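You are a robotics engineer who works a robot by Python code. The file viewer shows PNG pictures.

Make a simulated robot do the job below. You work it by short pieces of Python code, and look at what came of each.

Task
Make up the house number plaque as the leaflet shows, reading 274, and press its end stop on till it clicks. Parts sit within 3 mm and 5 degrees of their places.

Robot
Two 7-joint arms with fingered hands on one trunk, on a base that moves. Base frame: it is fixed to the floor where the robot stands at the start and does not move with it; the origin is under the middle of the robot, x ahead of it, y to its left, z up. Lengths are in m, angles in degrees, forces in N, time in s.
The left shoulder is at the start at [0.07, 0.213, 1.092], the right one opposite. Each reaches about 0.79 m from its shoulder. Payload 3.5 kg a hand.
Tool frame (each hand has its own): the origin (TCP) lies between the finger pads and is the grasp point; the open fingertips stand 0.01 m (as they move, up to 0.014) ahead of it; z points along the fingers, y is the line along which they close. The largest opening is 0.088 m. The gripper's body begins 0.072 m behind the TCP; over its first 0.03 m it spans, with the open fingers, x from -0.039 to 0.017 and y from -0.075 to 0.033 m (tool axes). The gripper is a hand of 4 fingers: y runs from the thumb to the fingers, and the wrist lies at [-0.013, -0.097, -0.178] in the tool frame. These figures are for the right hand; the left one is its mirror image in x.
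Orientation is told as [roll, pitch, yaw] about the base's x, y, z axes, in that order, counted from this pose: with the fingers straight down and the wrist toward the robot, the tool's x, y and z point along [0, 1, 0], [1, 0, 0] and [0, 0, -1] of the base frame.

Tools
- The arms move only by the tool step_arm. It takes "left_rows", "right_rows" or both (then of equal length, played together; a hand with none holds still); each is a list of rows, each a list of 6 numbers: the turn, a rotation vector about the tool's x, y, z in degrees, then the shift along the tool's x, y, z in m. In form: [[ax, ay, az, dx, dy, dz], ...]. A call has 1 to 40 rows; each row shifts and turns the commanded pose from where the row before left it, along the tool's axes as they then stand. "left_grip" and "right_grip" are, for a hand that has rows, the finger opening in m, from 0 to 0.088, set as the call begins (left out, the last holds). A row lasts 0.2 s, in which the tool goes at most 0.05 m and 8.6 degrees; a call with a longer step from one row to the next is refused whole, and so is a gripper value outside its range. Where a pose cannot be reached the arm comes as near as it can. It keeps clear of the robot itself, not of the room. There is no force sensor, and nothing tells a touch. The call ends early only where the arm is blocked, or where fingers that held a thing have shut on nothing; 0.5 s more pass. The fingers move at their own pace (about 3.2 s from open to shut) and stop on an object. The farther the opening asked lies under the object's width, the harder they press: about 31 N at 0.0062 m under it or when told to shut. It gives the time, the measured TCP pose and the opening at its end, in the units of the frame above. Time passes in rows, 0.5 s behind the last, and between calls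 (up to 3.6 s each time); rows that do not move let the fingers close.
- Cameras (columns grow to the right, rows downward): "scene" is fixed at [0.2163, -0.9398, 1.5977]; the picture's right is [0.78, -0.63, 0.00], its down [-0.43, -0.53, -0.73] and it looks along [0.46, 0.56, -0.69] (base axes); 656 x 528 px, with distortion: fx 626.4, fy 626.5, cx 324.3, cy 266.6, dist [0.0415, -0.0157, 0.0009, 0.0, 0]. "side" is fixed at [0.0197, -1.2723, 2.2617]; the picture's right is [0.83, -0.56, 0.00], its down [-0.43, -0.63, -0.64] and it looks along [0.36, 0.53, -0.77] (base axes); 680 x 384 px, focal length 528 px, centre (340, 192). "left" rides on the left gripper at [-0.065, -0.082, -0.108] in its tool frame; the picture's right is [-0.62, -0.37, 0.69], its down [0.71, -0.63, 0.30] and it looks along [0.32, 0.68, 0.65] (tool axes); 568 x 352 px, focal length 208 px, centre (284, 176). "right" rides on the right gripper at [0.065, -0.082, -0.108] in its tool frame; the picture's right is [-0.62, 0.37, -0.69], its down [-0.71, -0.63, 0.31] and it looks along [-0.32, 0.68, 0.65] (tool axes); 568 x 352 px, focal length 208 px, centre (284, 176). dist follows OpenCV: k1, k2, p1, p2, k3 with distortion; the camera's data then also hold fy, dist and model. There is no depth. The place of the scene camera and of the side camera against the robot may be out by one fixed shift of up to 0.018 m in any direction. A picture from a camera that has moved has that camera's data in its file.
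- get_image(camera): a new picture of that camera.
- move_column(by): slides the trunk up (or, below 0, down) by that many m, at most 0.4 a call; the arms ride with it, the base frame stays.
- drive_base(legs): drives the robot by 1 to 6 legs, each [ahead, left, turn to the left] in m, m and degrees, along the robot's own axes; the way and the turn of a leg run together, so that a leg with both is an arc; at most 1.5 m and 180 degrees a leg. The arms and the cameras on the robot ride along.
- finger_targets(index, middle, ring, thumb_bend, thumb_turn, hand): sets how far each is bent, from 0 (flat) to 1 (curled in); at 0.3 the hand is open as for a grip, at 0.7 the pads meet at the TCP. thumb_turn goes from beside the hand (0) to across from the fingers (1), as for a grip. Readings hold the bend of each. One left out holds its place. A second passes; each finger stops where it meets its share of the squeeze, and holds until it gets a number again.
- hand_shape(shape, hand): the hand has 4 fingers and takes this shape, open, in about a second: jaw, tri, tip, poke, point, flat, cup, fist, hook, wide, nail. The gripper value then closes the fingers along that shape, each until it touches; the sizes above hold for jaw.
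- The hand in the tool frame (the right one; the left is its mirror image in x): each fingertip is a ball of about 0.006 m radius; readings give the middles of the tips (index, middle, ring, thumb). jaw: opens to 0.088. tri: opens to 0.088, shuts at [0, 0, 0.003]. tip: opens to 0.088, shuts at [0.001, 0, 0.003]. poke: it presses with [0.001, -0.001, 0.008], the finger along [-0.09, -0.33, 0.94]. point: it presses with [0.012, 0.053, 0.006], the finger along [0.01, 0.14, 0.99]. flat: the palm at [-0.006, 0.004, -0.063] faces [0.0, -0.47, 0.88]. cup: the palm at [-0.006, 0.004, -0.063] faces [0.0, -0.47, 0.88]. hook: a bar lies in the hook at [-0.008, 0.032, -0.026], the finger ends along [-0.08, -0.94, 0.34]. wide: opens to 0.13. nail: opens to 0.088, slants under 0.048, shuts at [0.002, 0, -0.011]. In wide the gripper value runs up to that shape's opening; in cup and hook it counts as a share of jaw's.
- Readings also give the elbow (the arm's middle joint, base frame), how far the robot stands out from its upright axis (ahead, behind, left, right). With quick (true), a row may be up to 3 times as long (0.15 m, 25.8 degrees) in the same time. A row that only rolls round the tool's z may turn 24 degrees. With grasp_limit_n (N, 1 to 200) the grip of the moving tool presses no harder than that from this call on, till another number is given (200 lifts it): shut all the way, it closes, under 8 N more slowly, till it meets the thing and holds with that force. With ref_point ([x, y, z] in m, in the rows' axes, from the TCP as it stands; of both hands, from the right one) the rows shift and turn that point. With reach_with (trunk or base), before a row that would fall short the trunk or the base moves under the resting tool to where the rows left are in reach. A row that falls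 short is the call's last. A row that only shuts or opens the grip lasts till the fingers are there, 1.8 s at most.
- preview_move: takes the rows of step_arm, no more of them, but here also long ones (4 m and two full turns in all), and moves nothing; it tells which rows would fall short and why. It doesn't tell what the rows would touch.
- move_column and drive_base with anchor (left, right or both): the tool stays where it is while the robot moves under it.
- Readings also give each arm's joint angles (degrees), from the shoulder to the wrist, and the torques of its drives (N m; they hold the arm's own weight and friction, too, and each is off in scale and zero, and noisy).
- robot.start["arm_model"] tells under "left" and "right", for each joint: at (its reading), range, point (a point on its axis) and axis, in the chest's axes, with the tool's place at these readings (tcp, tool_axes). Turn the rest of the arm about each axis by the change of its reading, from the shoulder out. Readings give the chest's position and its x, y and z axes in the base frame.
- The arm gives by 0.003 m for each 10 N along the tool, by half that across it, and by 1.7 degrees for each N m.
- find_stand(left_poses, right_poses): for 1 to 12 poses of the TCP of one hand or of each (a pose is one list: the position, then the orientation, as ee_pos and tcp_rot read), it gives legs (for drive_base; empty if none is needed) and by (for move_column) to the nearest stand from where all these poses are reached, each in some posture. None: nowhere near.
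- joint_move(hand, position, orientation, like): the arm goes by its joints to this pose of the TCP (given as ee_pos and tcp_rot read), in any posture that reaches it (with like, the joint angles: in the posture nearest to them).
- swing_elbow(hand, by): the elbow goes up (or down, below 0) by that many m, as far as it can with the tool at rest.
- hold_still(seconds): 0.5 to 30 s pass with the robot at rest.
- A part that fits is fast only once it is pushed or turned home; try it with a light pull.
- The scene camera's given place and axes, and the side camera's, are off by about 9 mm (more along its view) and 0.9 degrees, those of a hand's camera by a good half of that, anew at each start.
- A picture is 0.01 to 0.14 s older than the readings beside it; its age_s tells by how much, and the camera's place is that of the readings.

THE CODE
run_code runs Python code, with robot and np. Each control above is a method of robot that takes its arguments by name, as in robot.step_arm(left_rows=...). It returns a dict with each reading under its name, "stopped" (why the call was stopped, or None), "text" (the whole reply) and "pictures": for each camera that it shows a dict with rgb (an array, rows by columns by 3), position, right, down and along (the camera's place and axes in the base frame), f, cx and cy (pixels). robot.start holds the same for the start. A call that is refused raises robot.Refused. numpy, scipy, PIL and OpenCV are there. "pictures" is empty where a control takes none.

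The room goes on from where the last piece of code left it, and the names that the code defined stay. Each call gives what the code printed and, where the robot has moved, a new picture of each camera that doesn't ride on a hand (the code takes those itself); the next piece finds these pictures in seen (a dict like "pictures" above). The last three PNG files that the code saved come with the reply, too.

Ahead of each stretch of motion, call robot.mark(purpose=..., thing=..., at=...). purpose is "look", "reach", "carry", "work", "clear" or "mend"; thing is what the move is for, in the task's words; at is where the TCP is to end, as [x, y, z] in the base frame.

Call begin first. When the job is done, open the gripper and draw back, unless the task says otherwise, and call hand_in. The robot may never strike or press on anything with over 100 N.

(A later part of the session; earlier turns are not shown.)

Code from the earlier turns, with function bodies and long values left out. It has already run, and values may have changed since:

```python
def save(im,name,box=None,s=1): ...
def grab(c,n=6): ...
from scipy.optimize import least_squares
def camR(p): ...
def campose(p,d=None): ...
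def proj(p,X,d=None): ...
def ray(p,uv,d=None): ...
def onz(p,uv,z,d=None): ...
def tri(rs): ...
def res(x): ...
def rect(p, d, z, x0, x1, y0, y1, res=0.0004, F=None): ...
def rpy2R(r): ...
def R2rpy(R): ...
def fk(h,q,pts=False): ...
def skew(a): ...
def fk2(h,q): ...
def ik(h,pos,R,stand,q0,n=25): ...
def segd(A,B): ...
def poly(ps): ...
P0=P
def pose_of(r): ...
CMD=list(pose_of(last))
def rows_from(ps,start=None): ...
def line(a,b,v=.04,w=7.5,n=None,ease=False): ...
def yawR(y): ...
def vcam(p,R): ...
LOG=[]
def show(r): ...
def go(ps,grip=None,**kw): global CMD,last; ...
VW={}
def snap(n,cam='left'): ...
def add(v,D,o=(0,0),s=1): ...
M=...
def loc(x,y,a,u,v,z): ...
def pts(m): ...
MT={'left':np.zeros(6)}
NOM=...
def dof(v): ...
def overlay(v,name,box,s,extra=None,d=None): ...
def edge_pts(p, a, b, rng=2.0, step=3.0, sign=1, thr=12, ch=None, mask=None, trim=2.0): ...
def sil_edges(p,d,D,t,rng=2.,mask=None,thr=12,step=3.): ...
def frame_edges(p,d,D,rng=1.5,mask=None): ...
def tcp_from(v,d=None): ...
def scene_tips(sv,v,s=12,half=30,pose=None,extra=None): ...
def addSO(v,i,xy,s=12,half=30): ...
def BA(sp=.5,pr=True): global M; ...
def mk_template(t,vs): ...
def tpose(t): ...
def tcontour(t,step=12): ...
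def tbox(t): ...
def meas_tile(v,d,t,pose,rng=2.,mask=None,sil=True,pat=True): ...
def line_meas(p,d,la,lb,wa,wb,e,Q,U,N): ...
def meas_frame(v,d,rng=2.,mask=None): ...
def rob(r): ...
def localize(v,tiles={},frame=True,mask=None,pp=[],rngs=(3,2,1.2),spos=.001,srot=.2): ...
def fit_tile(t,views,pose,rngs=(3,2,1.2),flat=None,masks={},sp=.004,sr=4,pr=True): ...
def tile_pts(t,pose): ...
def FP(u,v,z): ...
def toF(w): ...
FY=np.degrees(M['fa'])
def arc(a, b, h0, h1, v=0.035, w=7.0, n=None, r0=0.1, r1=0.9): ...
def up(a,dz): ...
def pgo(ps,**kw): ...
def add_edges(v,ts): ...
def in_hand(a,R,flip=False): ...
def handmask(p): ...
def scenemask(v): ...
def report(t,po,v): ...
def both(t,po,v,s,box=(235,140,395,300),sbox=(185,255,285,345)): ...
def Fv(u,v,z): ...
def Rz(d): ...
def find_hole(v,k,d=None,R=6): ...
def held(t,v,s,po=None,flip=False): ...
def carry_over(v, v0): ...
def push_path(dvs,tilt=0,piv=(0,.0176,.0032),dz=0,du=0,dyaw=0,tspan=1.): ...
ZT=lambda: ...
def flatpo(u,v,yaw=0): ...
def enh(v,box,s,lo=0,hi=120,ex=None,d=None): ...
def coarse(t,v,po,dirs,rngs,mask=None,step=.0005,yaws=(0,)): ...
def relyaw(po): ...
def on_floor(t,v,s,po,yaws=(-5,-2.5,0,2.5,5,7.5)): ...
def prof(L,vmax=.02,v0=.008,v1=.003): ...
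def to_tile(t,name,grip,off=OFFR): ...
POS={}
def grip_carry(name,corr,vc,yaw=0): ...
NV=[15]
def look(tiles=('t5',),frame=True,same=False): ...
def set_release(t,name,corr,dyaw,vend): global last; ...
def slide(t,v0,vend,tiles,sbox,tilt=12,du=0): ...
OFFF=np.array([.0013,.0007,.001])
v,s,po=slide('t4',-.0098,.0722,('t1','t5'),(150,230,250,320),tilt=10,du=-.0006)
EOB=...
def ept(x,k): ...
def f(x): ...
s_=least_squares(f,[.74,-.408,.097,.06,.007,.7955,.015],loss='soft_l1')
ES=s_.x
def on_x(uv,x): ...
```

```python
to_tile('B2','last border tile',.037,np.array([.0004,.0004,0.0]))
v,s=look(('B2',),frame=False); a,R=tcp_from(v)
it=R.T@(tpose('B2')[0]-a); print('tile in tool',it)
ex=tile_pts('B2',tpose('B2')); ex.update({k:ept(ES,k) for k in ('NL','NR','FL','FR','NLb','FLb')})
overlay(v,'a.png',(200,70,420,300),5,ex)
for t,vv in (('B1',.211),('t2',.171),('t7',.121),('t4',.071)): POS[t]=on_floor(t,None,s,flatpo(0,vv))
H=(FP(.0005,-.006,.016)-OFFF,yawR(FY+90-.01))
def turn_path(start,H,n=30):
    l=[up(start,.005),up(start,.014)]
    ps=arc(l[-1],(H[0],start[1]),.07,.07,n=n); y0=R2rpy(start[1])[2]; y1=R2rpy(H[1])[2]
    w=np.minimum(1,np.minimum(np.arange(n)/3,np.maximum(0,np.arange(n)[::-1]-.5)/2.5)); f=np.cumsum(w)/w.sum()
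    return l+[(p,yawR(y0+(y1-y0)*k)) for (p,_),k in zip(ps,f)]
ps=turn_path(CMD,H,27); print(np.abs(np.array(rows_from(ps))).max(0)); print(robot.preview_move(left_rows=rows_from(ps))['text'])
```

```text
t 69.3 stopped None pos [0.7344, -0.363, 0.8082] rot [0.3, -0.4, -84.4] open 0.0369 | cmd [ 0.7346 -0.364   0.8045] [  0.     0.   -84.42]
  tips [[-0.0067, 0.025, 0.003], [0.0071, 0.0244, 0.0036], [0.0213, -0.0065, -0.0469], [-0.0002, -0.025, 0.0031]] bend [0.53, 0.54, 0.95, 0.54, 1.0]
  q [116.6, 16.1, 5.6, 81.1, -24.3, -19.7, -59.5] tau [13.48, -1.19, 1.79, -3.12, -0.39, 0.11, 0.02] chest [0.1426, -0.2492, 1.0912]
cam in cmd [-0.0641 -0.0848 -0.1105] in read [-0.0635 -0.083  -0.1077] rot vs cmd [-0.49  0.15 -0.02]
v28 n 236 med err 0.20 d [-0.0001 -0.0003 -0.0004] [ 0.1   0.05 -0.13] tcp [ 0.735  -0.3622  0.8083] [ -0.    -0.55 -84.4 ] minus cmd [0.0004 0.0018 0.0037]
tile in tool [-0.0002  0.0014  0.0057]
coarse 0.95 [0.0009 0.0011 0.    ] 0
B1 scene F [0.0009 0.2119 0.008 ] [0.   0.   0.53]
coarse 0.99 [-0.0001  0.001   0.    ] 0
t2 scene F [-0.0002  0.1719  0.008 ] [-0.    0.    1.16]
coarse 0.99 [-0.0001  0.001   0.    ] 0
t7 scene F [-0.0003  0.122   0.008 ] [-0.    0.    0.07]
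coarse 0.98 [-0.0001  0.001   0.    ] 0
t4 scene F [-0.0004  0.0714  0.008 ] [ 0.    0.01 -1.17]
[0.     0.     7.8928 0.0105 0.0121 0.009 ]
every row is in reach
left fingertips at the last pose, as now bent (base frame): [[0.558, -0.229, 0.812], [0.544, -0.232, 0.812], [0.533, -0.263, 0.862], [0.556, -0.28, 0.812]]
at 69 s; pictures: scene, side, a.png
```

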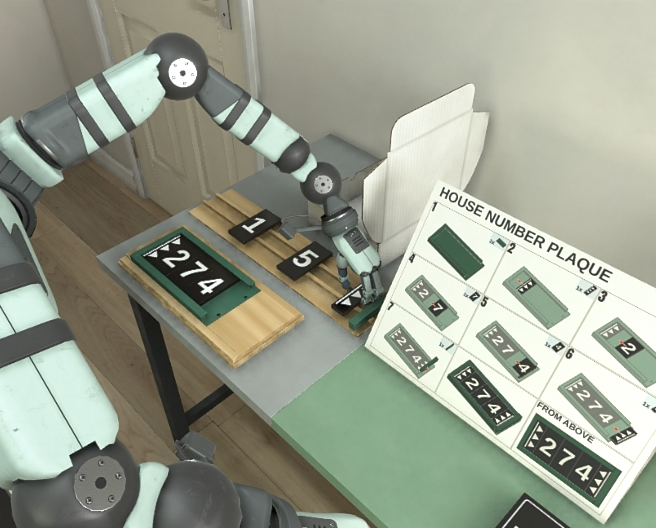

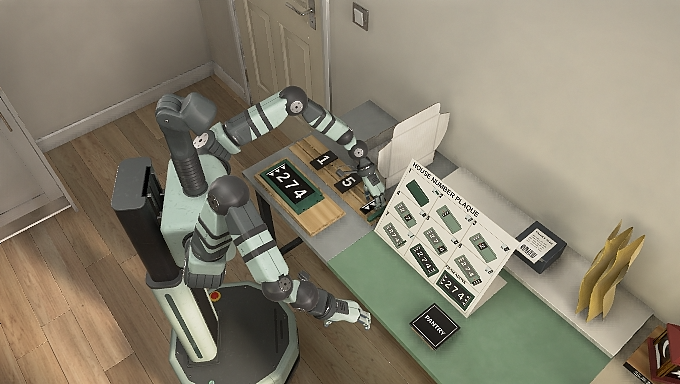

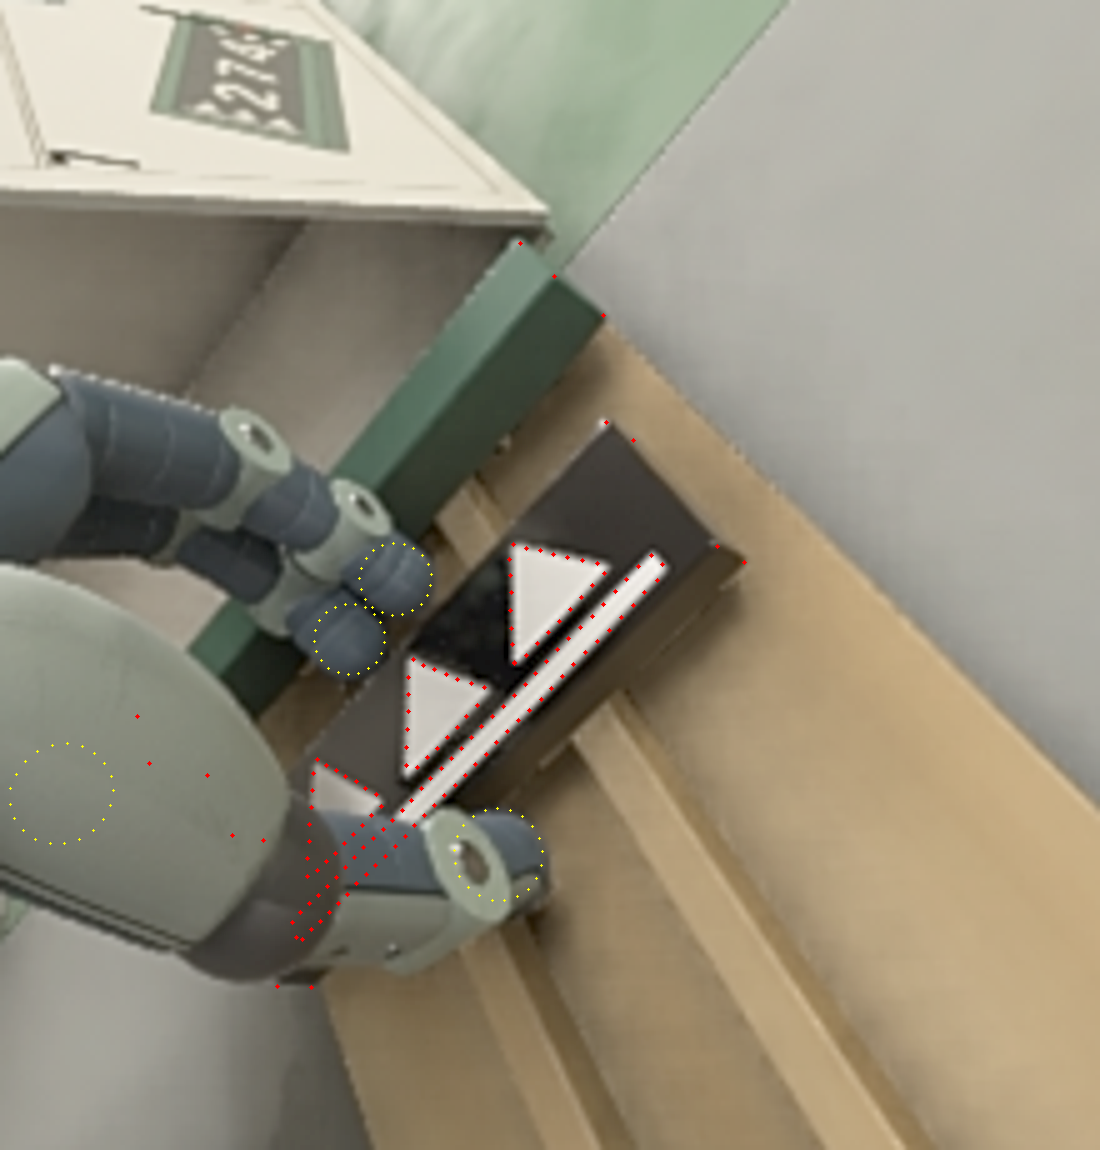

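```python
v,s=look(('B2',),frame=False); a,R=tcp_from(v)
it=R.T@(tpose('B2')[0]-a); print('tile in tool',it)
save(enh(s,(290,150,420,345),7,0,255),'a.png')
VW['d2']=grab('side'); save(VW['d2']['rgb'],'b.png',(310,100,430,230),9)
for c,r in LOG[-14:]: print(r['time'],(np.array(r['left_ee_pos'])-c[0]).round(4),r['left_joint torques'])
```

```text
cam in cmd [-0.0641 -0.0848 -0.1105] in read [-0.0635 -0.083  -0.1077] rot vs cmd [-0.49  0.15 -0.02]
v29 n 236 med err 0.20 d [-0.0001 -0.0003 -0.0004] [ 0.1   0.05 -0.12] tcp [ 0.735  -0.3622  0.8083] [ -0.    -0.55 -84.4 ] minus cmd [0.0004 0.0018 0.0037]
tile in tool [-0.0002  0.0014  0.0057]
38.5 [ 0.0005  0.0019 -0.0002] [6.67, -5.97, 0.09, -0.3, -0.47, -0.11, 0.08]
42.0 [0.0005 0.0012 0.0005] [15.68, -2.26, 1.47, -3.41, -0.79, 0.03, 0.06]
43.7 [0.0005 0.0016 0.0001] [15.72, -2.5, 1.44, -3.4, -0.79, 0.09, 0.08]
46.4 [ 0.0002  0.0028 -0.0007] [11.43, -2.27, 1.54, -0.3, -1.05, -0.1, 0.1]
47.1 [-0.0003  0.0018  0.0001] [10.69, -1.96, 1.72, -0.74, -1.09, 0.04, 0.02]
49.5 [-0.0004  0.002   0.0002] [10.72, -3.31, 1.16, -0.6, -0.66, 0.0, 0.09]
52.0 [-0.0003  0.0007 -0.0002] [8.51, -5.68, 0.06, -0.32, -0.61, -0.22, 0.05]
54.8 [-0.0007  0.0023  0.0001] [8.02, -9.84, 1.43, -2.85, -0.84, -0.04, 0.02]
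57.2 [-0.0008  0.0025 -0.0007] [8.54, -9.51, 1.64, -2.87, -0.8, -0.19, 0.04]
61.3 [-0.0006  0.0016  0.0004] [10.2, -2.35, 1.64, -0.8, -1.1, -0.09, 0.07]
62.2 [0.0006 0.002  0.0003] [10.47, -3.19, 1.9, -0.84, -1.05, 0.05, 0.1]
64.4 [-0.001   0.0011  0.0004] [9.86, -2.71, 1.37, -0.05, -0.9, 0.0, 0.01]
66.0 [0.0015 0.0027 0.0004] [9.58, -3.63, 0.82, -0.43, -0.65, -0.12, 0.08]
69.3 [-0.0002  0.001   0.0037] [13.48, -1.19, 1.79, -3.12, -0.39, 0.11, 0.02]
at 69 s; pictures: a.png, b.png
```

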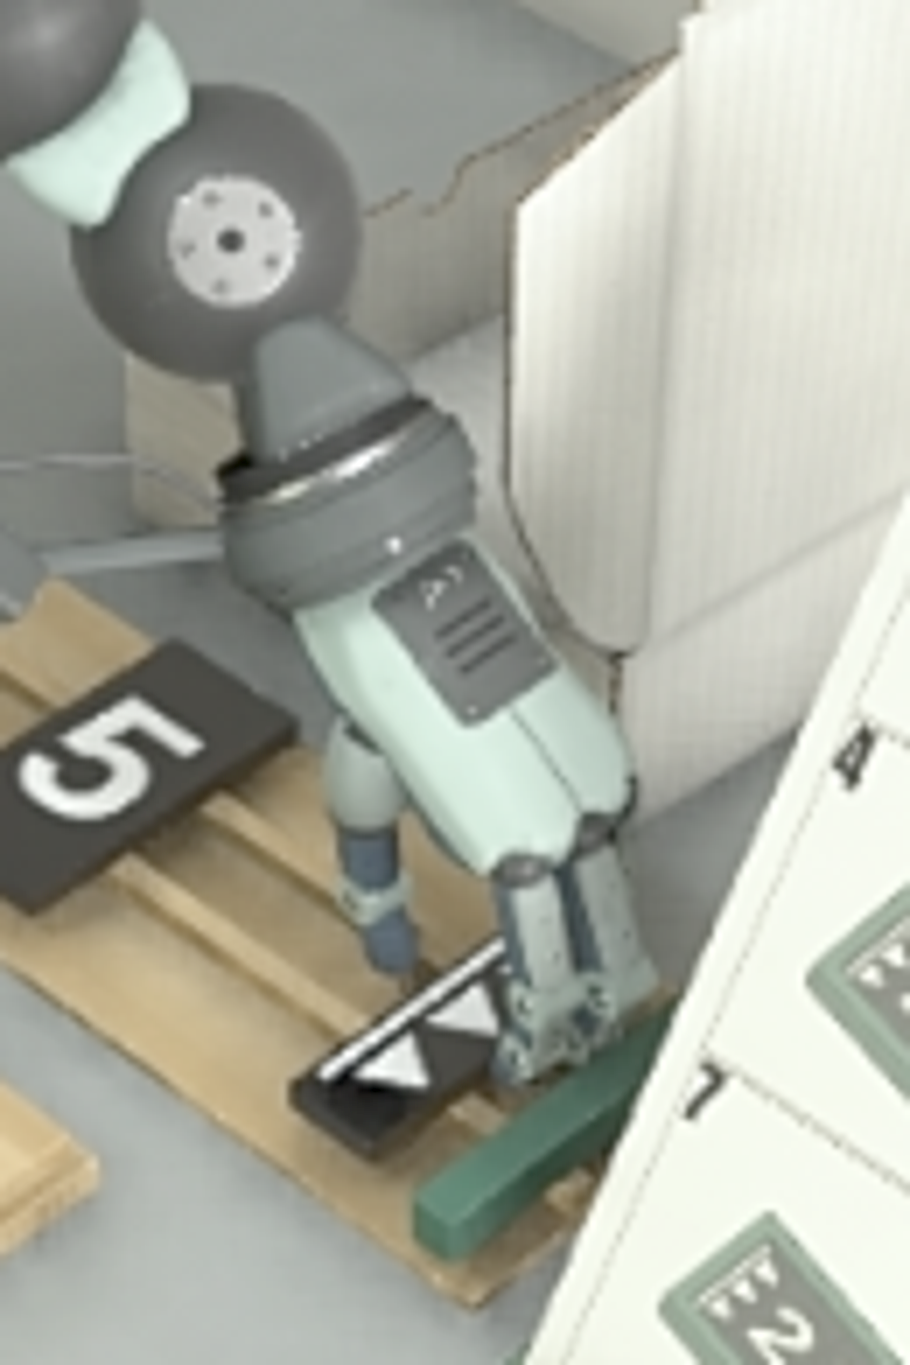

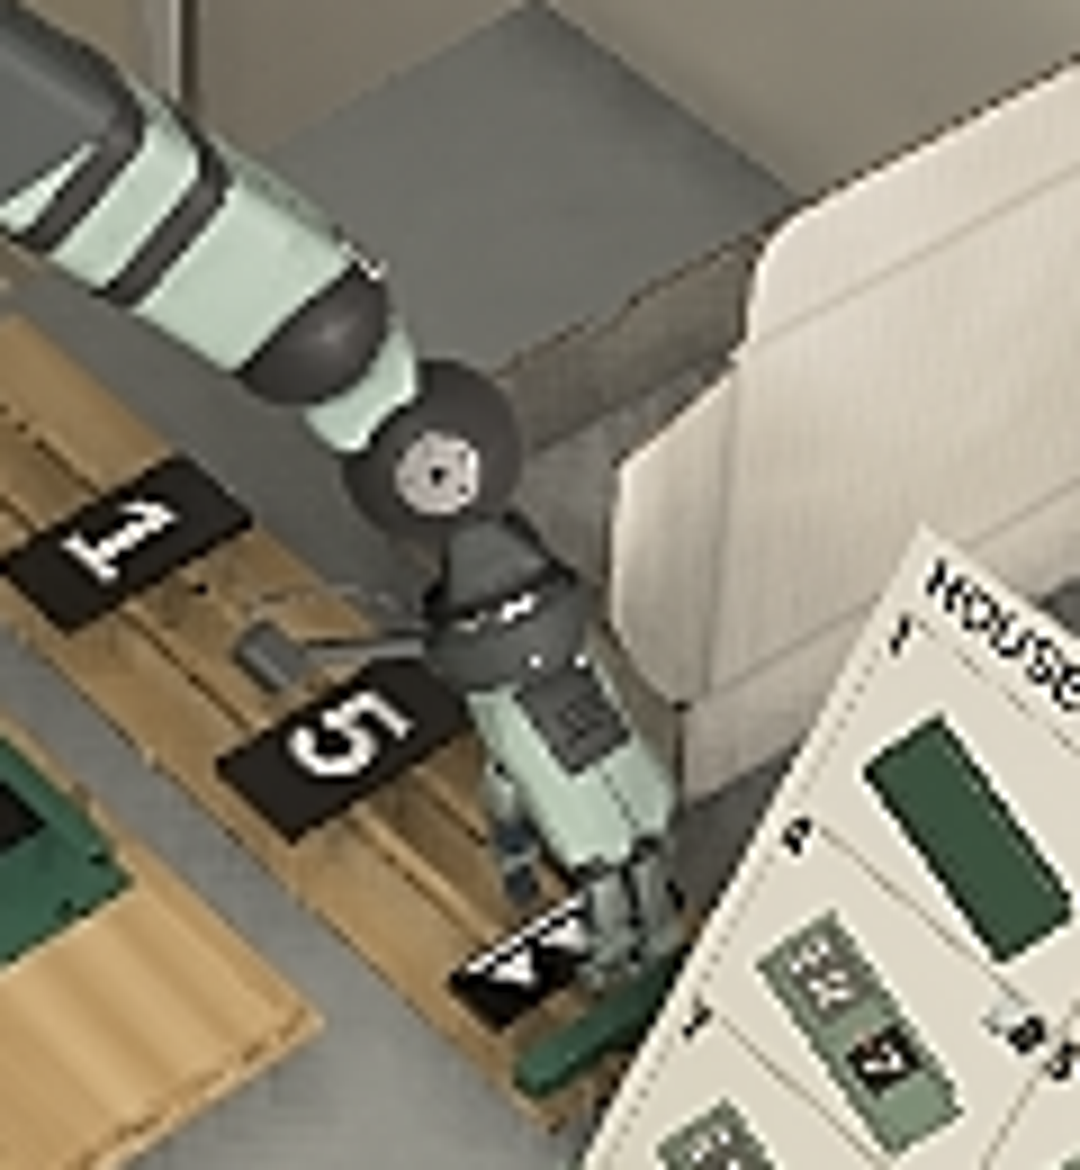

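```python
for k in ('NL','FL'): print(k,R.T@(ept(ES,k)-a))
ex=[a+R@np.array([x,y,z]) for x in (.0005,) for y in (.025,.03,.035,.04) for z in (-.012,-.006,0.)]
save(enh(v,(230,155,300,215),16,0,220,ex),'a.png')
ex=[a+R@np.array([x,y,z]) for x in (.007,) for y in (.03,.04) for z in (-.006,)]+[ept(ES,'NL')*(1-q)+ept(ES,'FL')*q for q in np.linspace(0,1,13)]
save(enh(s,(345,275,395,335),16,0,220,ex),'b.png')
```

```text
NL [-0.06   0.039 -0.001]
FL [ 0.0581  0.0385 -0.001 ]
at 69 s; pictures: a.png, b.png
```

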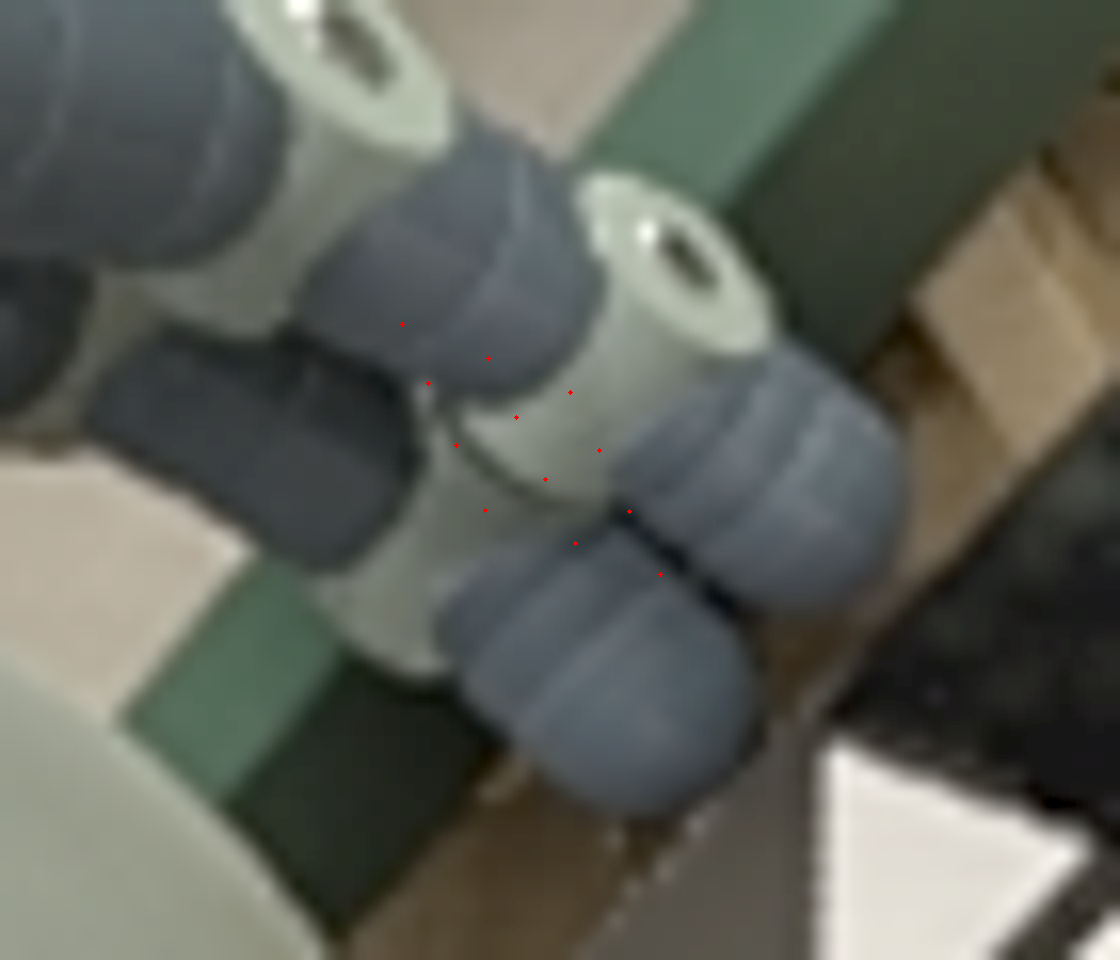

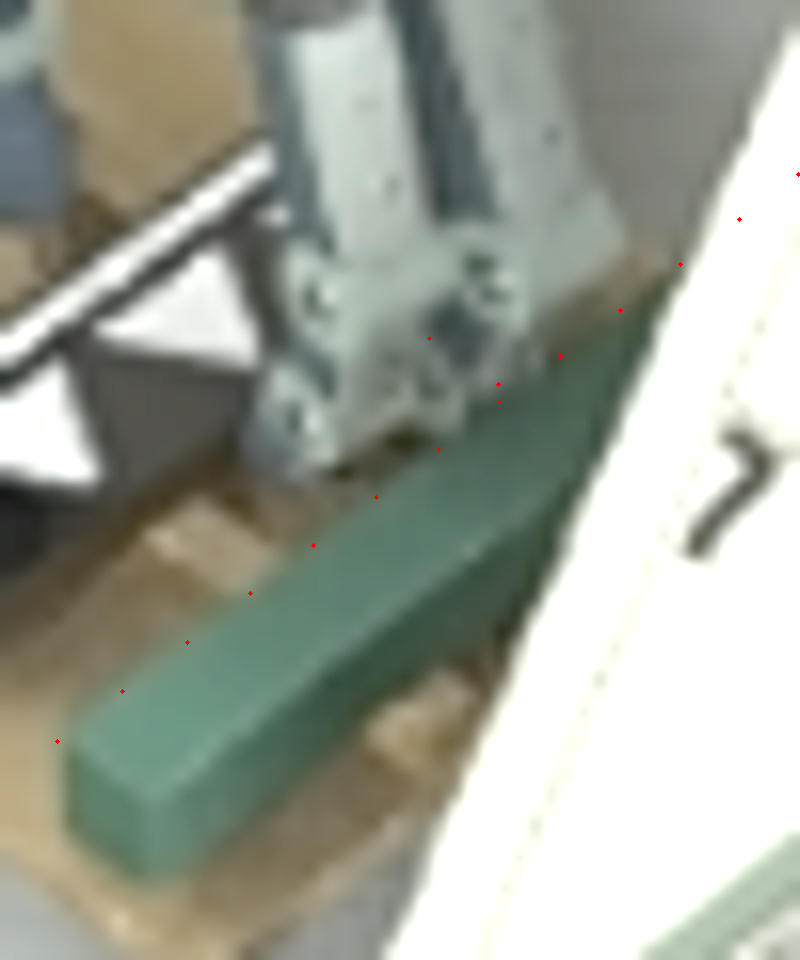

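```python
c0=CMD[0].copy(); Rr_=CMD[1]
robot.mark(purpose='mend',thing='last border tile',at=[float(x) for x in c0+Fv(0,.0048,0)])
go([(c0+Fv(0,0,.0042),Rr_),(c0+Fv(0,.003,.0042),Rr_),(c0+Fv(0,.0048,.003),Rr_),(c0+Fv(0,.0048,0),Rr_)])
NV[0]+=1; v,s='v%d'%NV[0],'s%d'%NV[0]; snap(v); VW[s]=grab('scene'); a,R=tcp_from(v); print(a-CMD[0])
p0=tpose('B2'); p1=coarse('B2',v,(p0[0]+Fv(0,.0025,0),p0[1]),[Fv(1,0,0),Fv(0,1,0)],[.003,.005],handmask(VW[v]),.001,(-3,0,3))
po=fit_tile('B2',[v],p1,flat=M['zt']); print('in tool',R.T@(po[0]-a))
ex=tile_pts('B2',po); ex.update({k:ept(ES,k) for k in ('NL','NR','FL','FR','NLb','FLb')})
overlay(v,'a.png',(200,70,420,300),5,ex)
```

```text
t 70.5 stopped None pos [0.7344, -0.3566, 0.8059] rot [-0.1, -0.1, -84.5] open 0.0371 | cmd [ 0.7341 -0.3592  0.8045] [  0.     0.   -84.42]
  tips [[-0.0067, 0.025, 0.003], [0.0072, 0.025, 0.003], [0.0213, -0.0065, -0.0469], [-0.0002, -0.025, 0.0031]] bend [0.53, 0.53, 0.95, 0.54, 1.0]
  q [116.9, 16.4, 5.1, 81.8, -24.5, -19.6, -59.9] tau [16.82, -1.04, 1.71, -3.48, -0.74, 0.16, 0.08] chest [0.143, -0.2505, 1.0917]
cam in cmd [-0.0629 -0.0833 -0.108 ] in read [-0.0638 -0.0804 -0.1066] rot vs cmd [-0.15 -0.02 -0.16]
[0.0022 0.0014 0.0001]
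coarse 0.95 [0.001  0.0001 0.    ] 0
B2 n {'v30': 230} med err 0.20 sd [0.0001 0.0001 0.0001] [0.06 0.06 0.22] pos [ 0.7358 -0.3609  0.8025] rpy [ 0.01 -0.01  5.95]
in tool [-0.0007  0.003   0.0022]
at 71 s; pictures: scene, side, a.png
```

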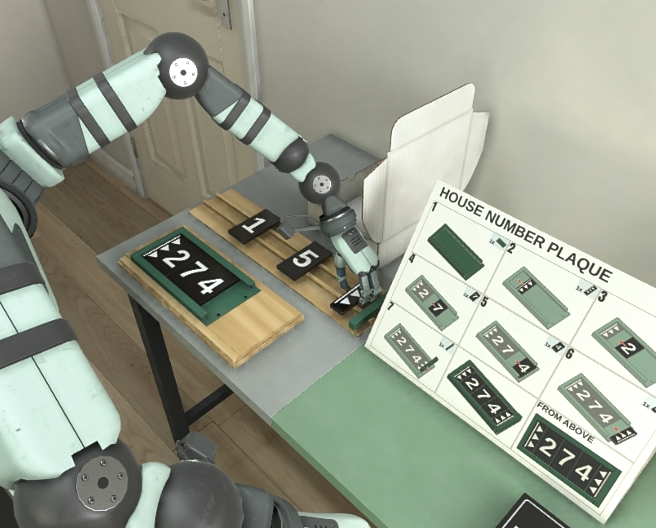

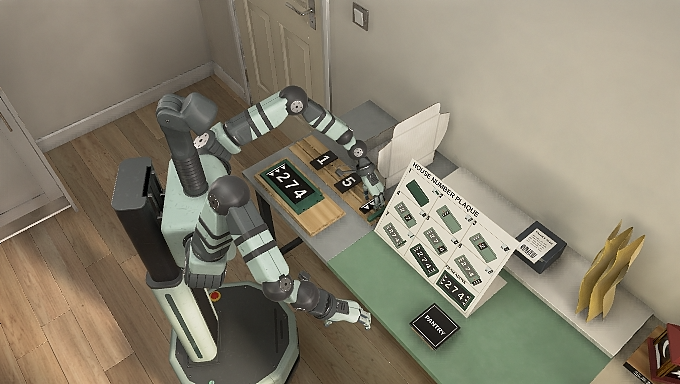

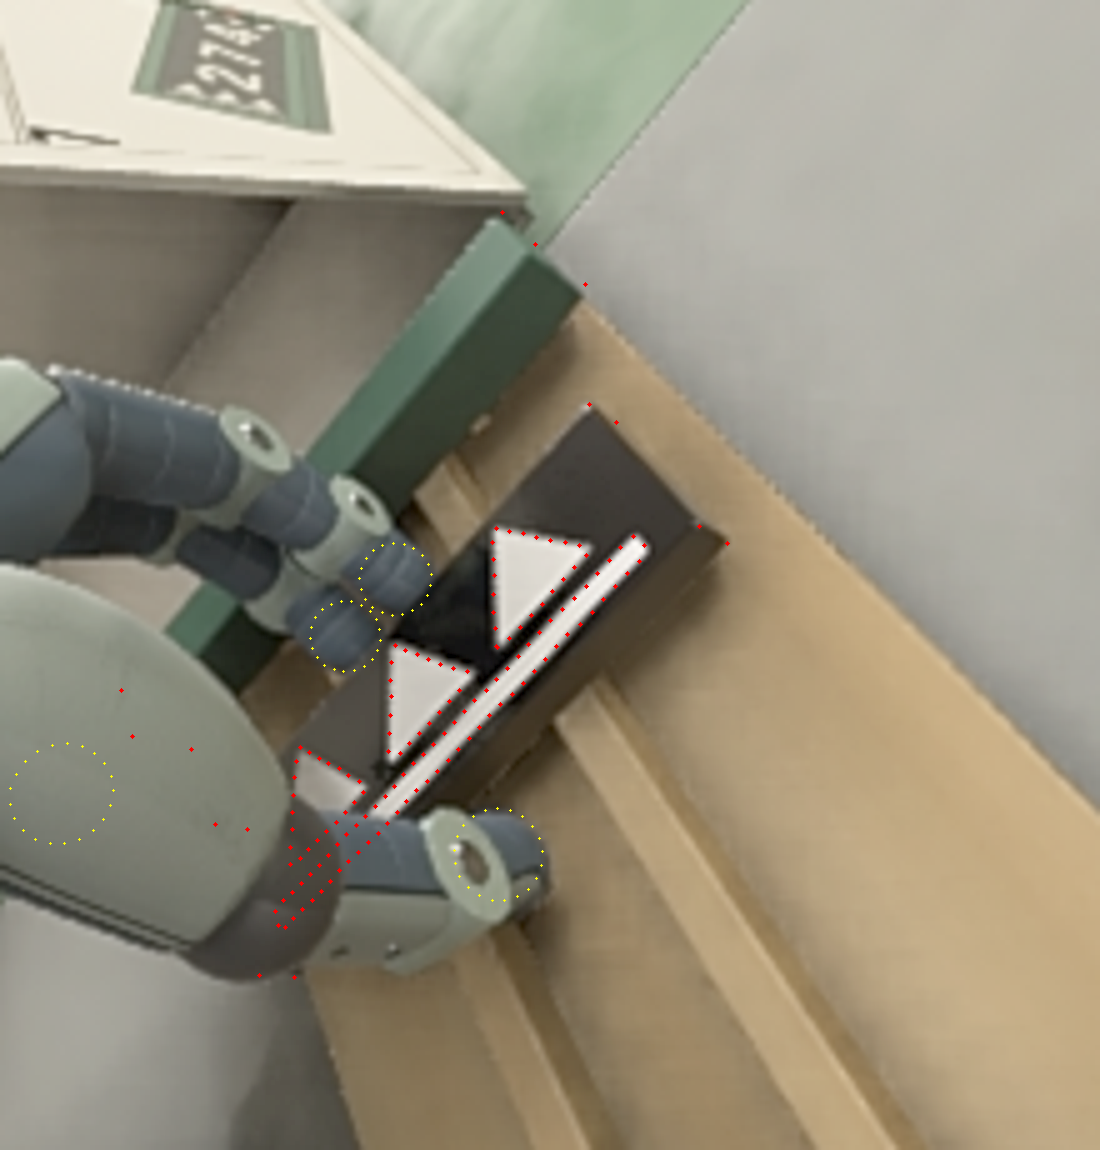

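```python
robot.mark(purpose='reach',thing='last border tile',at=[float(x) for x in CMD[0]])
r=go([(CMD[0]+[0,0,.0002],CMD[1])]*3,grip=0,grasp_limit_n=8)
assert r['left_opening']>.02
H=(FP(.0005,-.006,.019)-OFFF,yawR(FY+90))
robot.mark(purpose='carry',thing='last border tile',at=[float(x) for x in FP(.0005,-.003,.01)])
pgo(turn_path(CMD,H,27))
NV[0]+=1; v,s='v%d'%NV[0],'s%d'%NV[0]; snap(v); VW[s]=grab('scene'); a,R=tcp_from(v); print(a-CMD[0],toF(a))
ex=tile_pts('t4',POS['t4']); ex.update({k:x for k,x in pts(M).items() if k[0] in 'hfric'})
overlay(v,'a.png',(190,40,450,310),5,ex)
```

```text
t 72.2 stopped None pos [0.7344, -0.3567, 0.8062] rot [-0.1, -0.1, -84.5] open 0.0255 | cmd [ 0.7341 -0.3592  0.8047] [  0.     0.   -84.42]
  tips [[-0.0081, 0.0188, 0.0041], [0.0068, 0.0188, 0.0029], [0.021, -0.0048, -0.0517], [-0.0005, -0.0193, 0.0016]] bend [0.58, 0.58, 1.0, 0.59, 1.0]
  q [116.9, 16.4, 5.1, 81.8, -24.5, -19.6, -59.9] tau [16.35, -1.31, 1.85, -3.67, -0.73, 0.09, 0.05] chest [0.1429, -0.2505, 1.0917]
t 78.5 stopped None pos [0.5534, -0.2576, 0.8173] rot [-0.1, 0.1, 95.7] open 0.0207 | cmd [ 0.5532 -0.2567  0.8177] [ 0.    0.   95.55]
  tips [[-0.0067, 0.013, 0.0024], [0.0071, 0.0128, 0.001], [0.0209, -0.0035, -0.055], [-0.0006, -0.0086, -0.0003]] bend [0.65, 0.65, 1.0, 0.64, 1.0]
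  q [125.8, -5.9, 30.9, 110.0, 54.4, -41.9, 122.8] tau [12.89, 1.57, 1.39, -1.58, 0.62, -0.2, 0.02] chest [0.1428, -0.2508, 1.0931]
cam in cmd [-0.0656 -0.0812 -0.11  ] in read [-0.0655 -0.0807 -0.1101] rot vs cmd [ 0.12 -0.1  -0.09]
[0.0006 0.0006 0.0018] [-0.0002 -0.0061  0.0198]
at 79 s; pictures: scene, side, a.png
```

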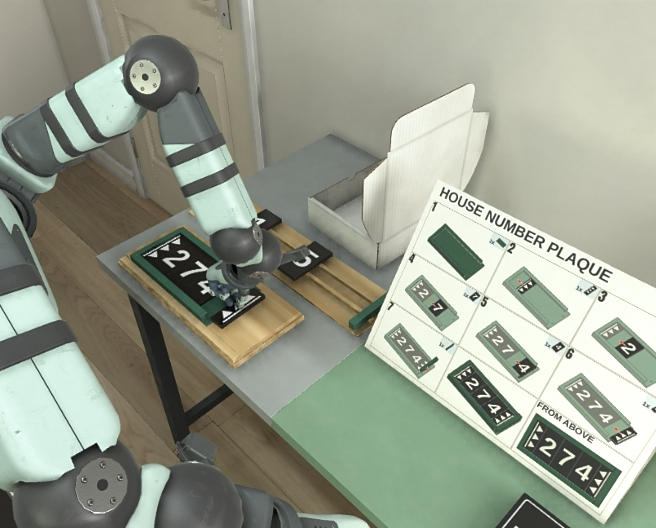

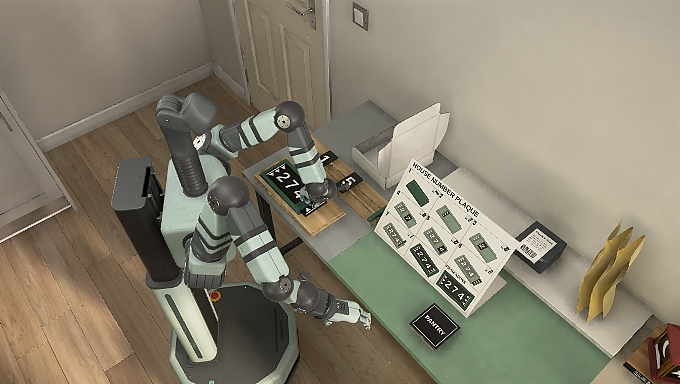

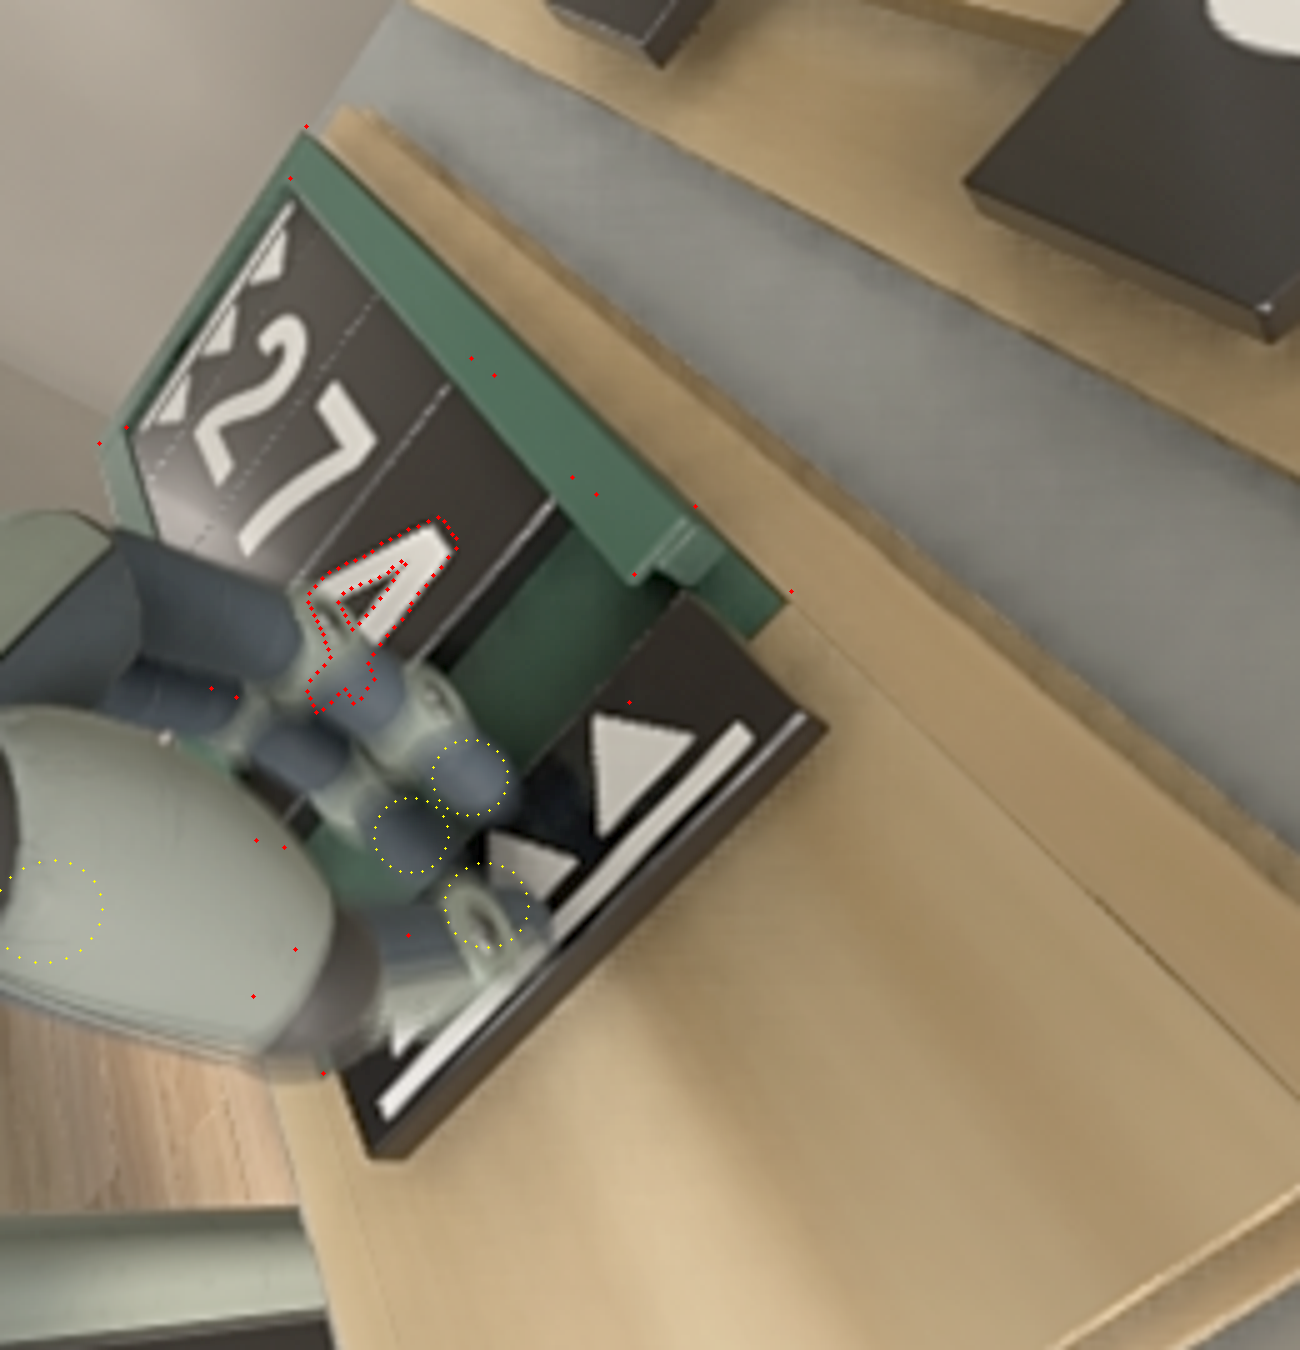

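```python
pv=robot.preview_move(left_rows=[[0]*6]); print(pv['text'])
NV[0]+=1; v,s='v%d'%NV[0],'s%d'%NV[0]; snap(v); VW[s]=grab('scene')
VW[v]['rd']=dict(VW[v]['rd']); VW[v]['rd']['left_fingertips']=[[-.007,.006,.003],[.007,.006,.003],[.021,-.004,-.055],[0,-.006,.003]]
localize(v,{**{t:POS[t] for t in ('t2','t7','t4')},'t5':tpose('t5'),'t1':tpose('t1')})
p1=coarse('B2',v,flatpo(0,-.01,180),[Fv(1,0,0),Fv(0,1,0)],[.006,.010],handmask(VW[v]),.001,(-6,-4,-2,0,2,4,6))
po=fit_tile('B2',[v],p1,flat=ZT()); report('B2',po,v)
p2=fit_tile('B2',[s],po,flat=ZT(),rngs=(1.2,1,1),masks={s:scenemask(v)}); report('B2',p2,v)
both('B2',po,v,s,box=(215,100,415,300))
```

```text
every row is in reach
left fingertips at the last pose, as now bent (base frame): [[0.561, -0.244, 0.815], [0.546, -0.248, 0.815], [0.533, -0.263, 0.864], [0.555, -0.263, 0.815]]
cam in cmd [-0.0656 -0.0812 -0.11  ] in read [-0.0655 -0.0807 -0.1101] rot vs cmd [ 0.12 -0.1  -0.09]
v32 n 675 med err 0.20 d [ 0.0007 -0.0012  0.0003] [ 0.03 -0.03  0.36] tcp [ 0.5549 -0.2552  0.8193] [ 0.16  0.19 95.39] minus cmd [0.0017 0.0015 0.0016]
coarse 0.92 [0.0018 0.0022 0.    ] 2
B2 n {'v32': 230} med err 0.20 sd [0.0001 0.0001 0.0001] [0.06 0.06 0.14] pos [ 0.5558 -0.2574  0.8077] rpy [   0.01   -0.   -173.  ]
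in tool [-0.0008 -0.0023  0.0116] F [ 0.0017 -0.0075  0.008 ] rel rpy [   0.01   -0.   -178.54] tcp F [ 0.001  -0.0052  0.0196]
   B2NLb [ 0.0515 -0.021   0.0008]
   B2NRb [0.0508 0.0085 0.0008]
   B2FLb [-0.0474 -0.0235  0.0008]
   B2FRb [-0.0482  0.0059  0.0008]
B2 n {'s32': 133} med err 0.11 sd [0.0004 0.0002 0.0001] [0.06 0.06 0.37] pos [ 0.557  -0.2574  0.8077] rpy [   0.     -0.   -172.64]
in tool [-0.0019 -0.0023  0.0116] F [ 0.0028 -0.0076  0.008 ] rel rpy [   0.     -0.   -178.18] tcp F [ 0.001  -0.0052  0.0196]
   B2NLb [ 0.0528 -0.0208  0.0008]
   B2NRb [0.0518 0.0087 0.0008]
   B2FLb [-0.0462 -0.0239  0.0008]
   B2FRb [-0.0471  0.0055  0.0008]
at 79 s; pictures: scene, side, a.png, s.png
```

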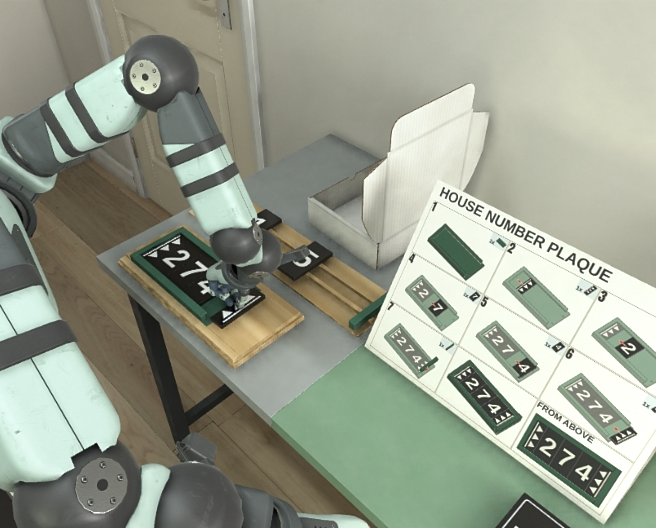

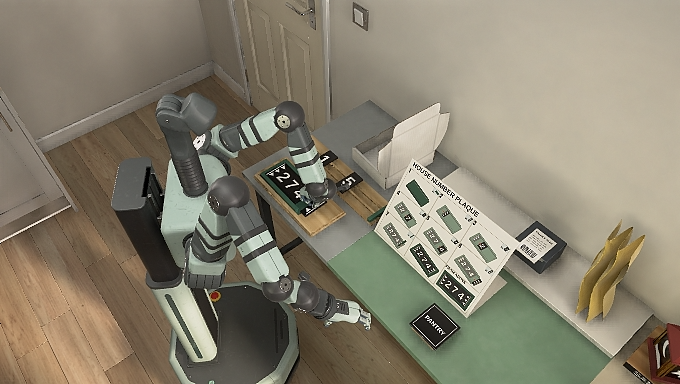

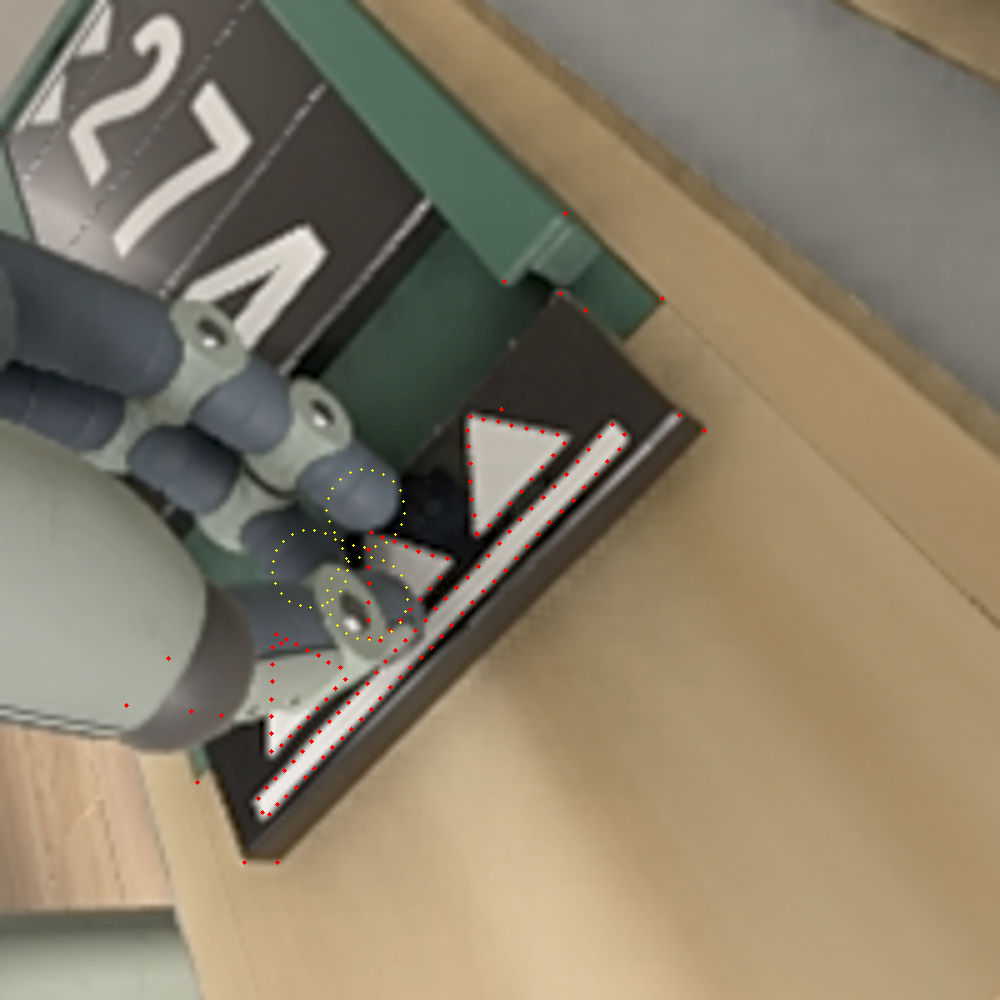

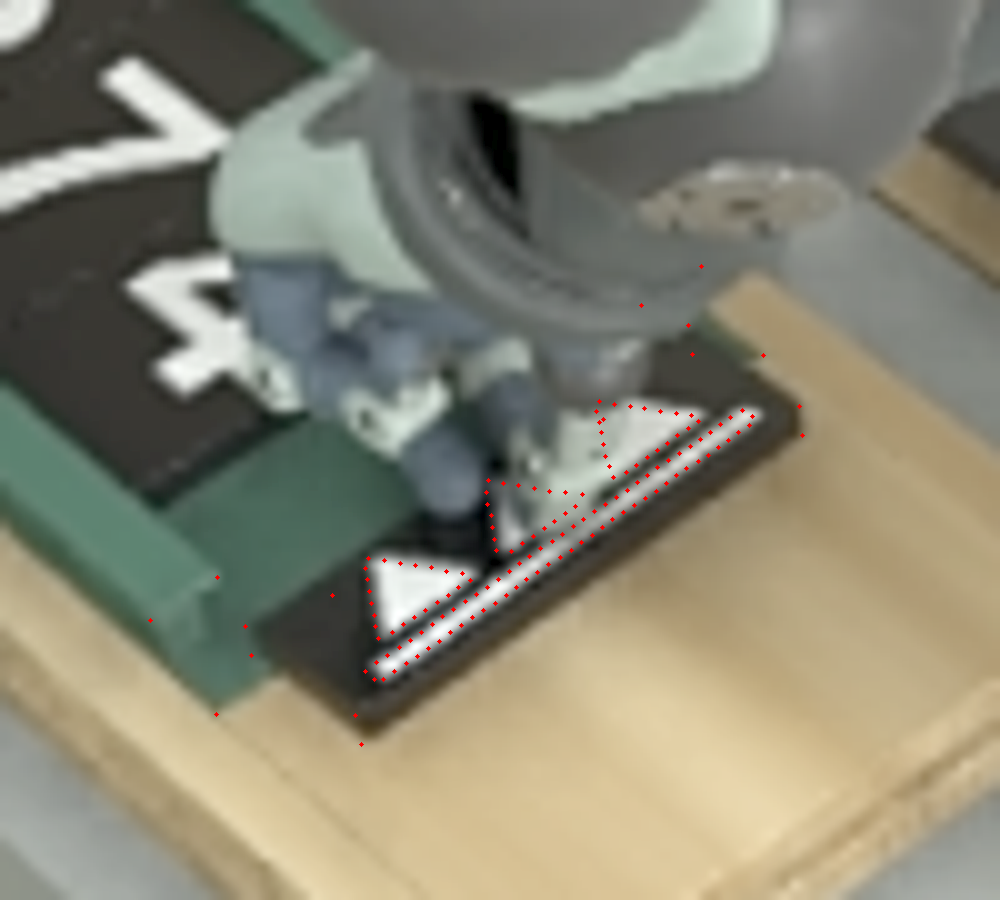

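```python
for nm,uv,z in (('wall inner bottom',(567,290),.001),('wall inner top',(532,270),.009),('wall outer bottom',(603,250),.001),('tile corner',(560,293),.008),('tile rear corner',(679,413),.008)):
    print(nm,toF(onz(VW[v],np.array(uv)/5+(215,100),M['z0']+z,dof(v))))
robot.mark(purpose='mend',thing='last border tile',at=[float(x) for x in FP(.0003,-.002,.0103)])
r=go([tuple(CMD)],grip=.040)
assert r['left_opening']>.036
tgt=(CMD[0]+Fv(.001,-.0018,-.0093),Rz(1.5)@CMD[1])
go(line(CMD,tgt,n=3,ease=True))
def look2(same=False):
    NV[0]+=1; v,s='v%d'%NV[0],'s%d'%NV[0]; snap(v); VW[s]=grab('scene')
    localize(v,{**{t:POS[t] for t in ('t2','t7','t4')},'t5':tpose('t5'),'t1':tpose('t1')}); return v,s
def b2(v,s,vv):
    p1=coarse('B2',v,flatpo(0,vv,180),[Fv(1,0,0),Fv(0,1,0)],[.004,.006],handmask(VW[v]),.001,(-6,-4,-2,0,2,4,6))
    po=fit_tile('B2',[v],p1,flat=ZT(),pr=False); report('B2',po,v)
    p2=fit_tile('B2',[s],po,flat=ZT(),rngs=(1.2,1,1),masks={s:scenemask(v)},pr=False); print('scene',toF(p2[0]),relyaw(p2))
    both('B2',po,v,s,box=(215,100,415,300)); return po
go([tuple(CMD)],grip=0,grasp_limit_n=4)
v,s=look2(); po=b2(v,s,-.007)
```

```text
wall inner bottom [0.0508 0.0139 0.001 ]
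wall inner top [0.0502 0.0152 0.009 ]
wall outer bottom [0.0592 0.014  0.001 ]
tile corner [0.0508 0.0086 0.008 ]
tile rear corner [ 0.0517 -0.0206  0.008 ]
t 80.2 stopped None pos [0.5535, -0.2575, 0.8174] rot [-0.1, 0.1, 95.6] open 0.0375 | cmd [ 0.5532 -0.2567  0.8177] [ 0.    0.   95.55]
  tips [[-0.0081, 0.0263, 0.0038], [0.0073, 0.026, 0.0035], [0.0212, -0.0066, -0.0457], [-0.0002, -0.0256, 0.003]] bend [0.52, 0.52, 0.95, 0.53, 1.0]
  q [125.8, -5.9, 30.9, 110.1, 54.4, -41.9, 122.7] tau [12.63, 2.19, 1.47, -1.95, 0.65, -0.26, 0.1] chest [0.1428, -0.2508, 1.0931]
t 81.2 stopped None pos [0.5561, -0.2578, 0.8074] rot [0.0, -0.2, 96.9] open 0.0374 | cmd [ 0.5544 -0.2584  0.8084] [ 0.    0.   97.05]
  tips [[-0.0081, 0.0263, 0.0038], [0.0073, 0.026, 0.0035], [0.0212, -0.0066, -0.0457], [-0.0002, -0.0256, 0.003]] bend [0.52, 0.52, 0.95, 0.53, 1.0]
  q [123.8, -6.1, 30.2, 108.3, 54.3, -42.0, 123.4] tau [12.65, 2.36, 1.1, -1.89, 0.69, -0.29, 0.12] chest [0.1429, -0.2508, 1.0931]
t 82.5 stopped None pos [0.5559, -0.2581, 0.8074] rot [-0.1, -0.1, 96.9] open 0.0266 | cmd [ 0.5544 -0.2584  0.8084] [ 0.    0.   97.05]
  tips [[-0.007, 0.0195, 0.0033], [0.0072, 0.0207, 0.0034], [0.0204, -0.0066, -0.0493], [0.0009, -0.0203, 0.0014]] bend [0.58, 0.58, 0.97, 0.58, 1.0]
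  q [123.8, -6.1, 30.3, 108.3, 54.3, -42.0, 123.4] tau [12.87, 1.38, 1.37, -1.75, 0.65, -0.26, 0.05] chest [0.1429, -0.2508, 1.0931]
cam in cmd [-0.0664 -0.0814 -0.1086] in read [-0.0653 -0.0812 -0.1096] rot vs cmd [-0.13 -0.11 -0.01]
v33 n 594 med err 0.20 d [ 0.0001 -0.0011  0.0002] [-0.02 -0.1   0.34] tcp [ 0.5562 -0.2564  0.8095] [ 0.2  -0.08 96.88] minus cmd [0.0018 0.002  0.0011]
coarse 0.92 [0.002  0.0002 0.    ] 2
in tool [ 0.0006 -0.0005  0.0018] F [ 0.0015 -0.007   0.008 ] rel rpy [   0.01   -0.   -179.1 ] tcp F [ 0.0022 -0.0066  0.0098]
   B2NLb [ 0.0513 -0.021   0.0008]
   B2NRb [0.0508 0.0085 0.0008]
   B2FLb [-0.0477 -0.0225  0.0008]
   B2FRb [-0.0482  0.0069  0.0008]
scene [ 0.0025 -0.007   0.008 ] [   0.     -0.   -178.72]
at 82 s; pictures: scene, side, a.png, s.png
```

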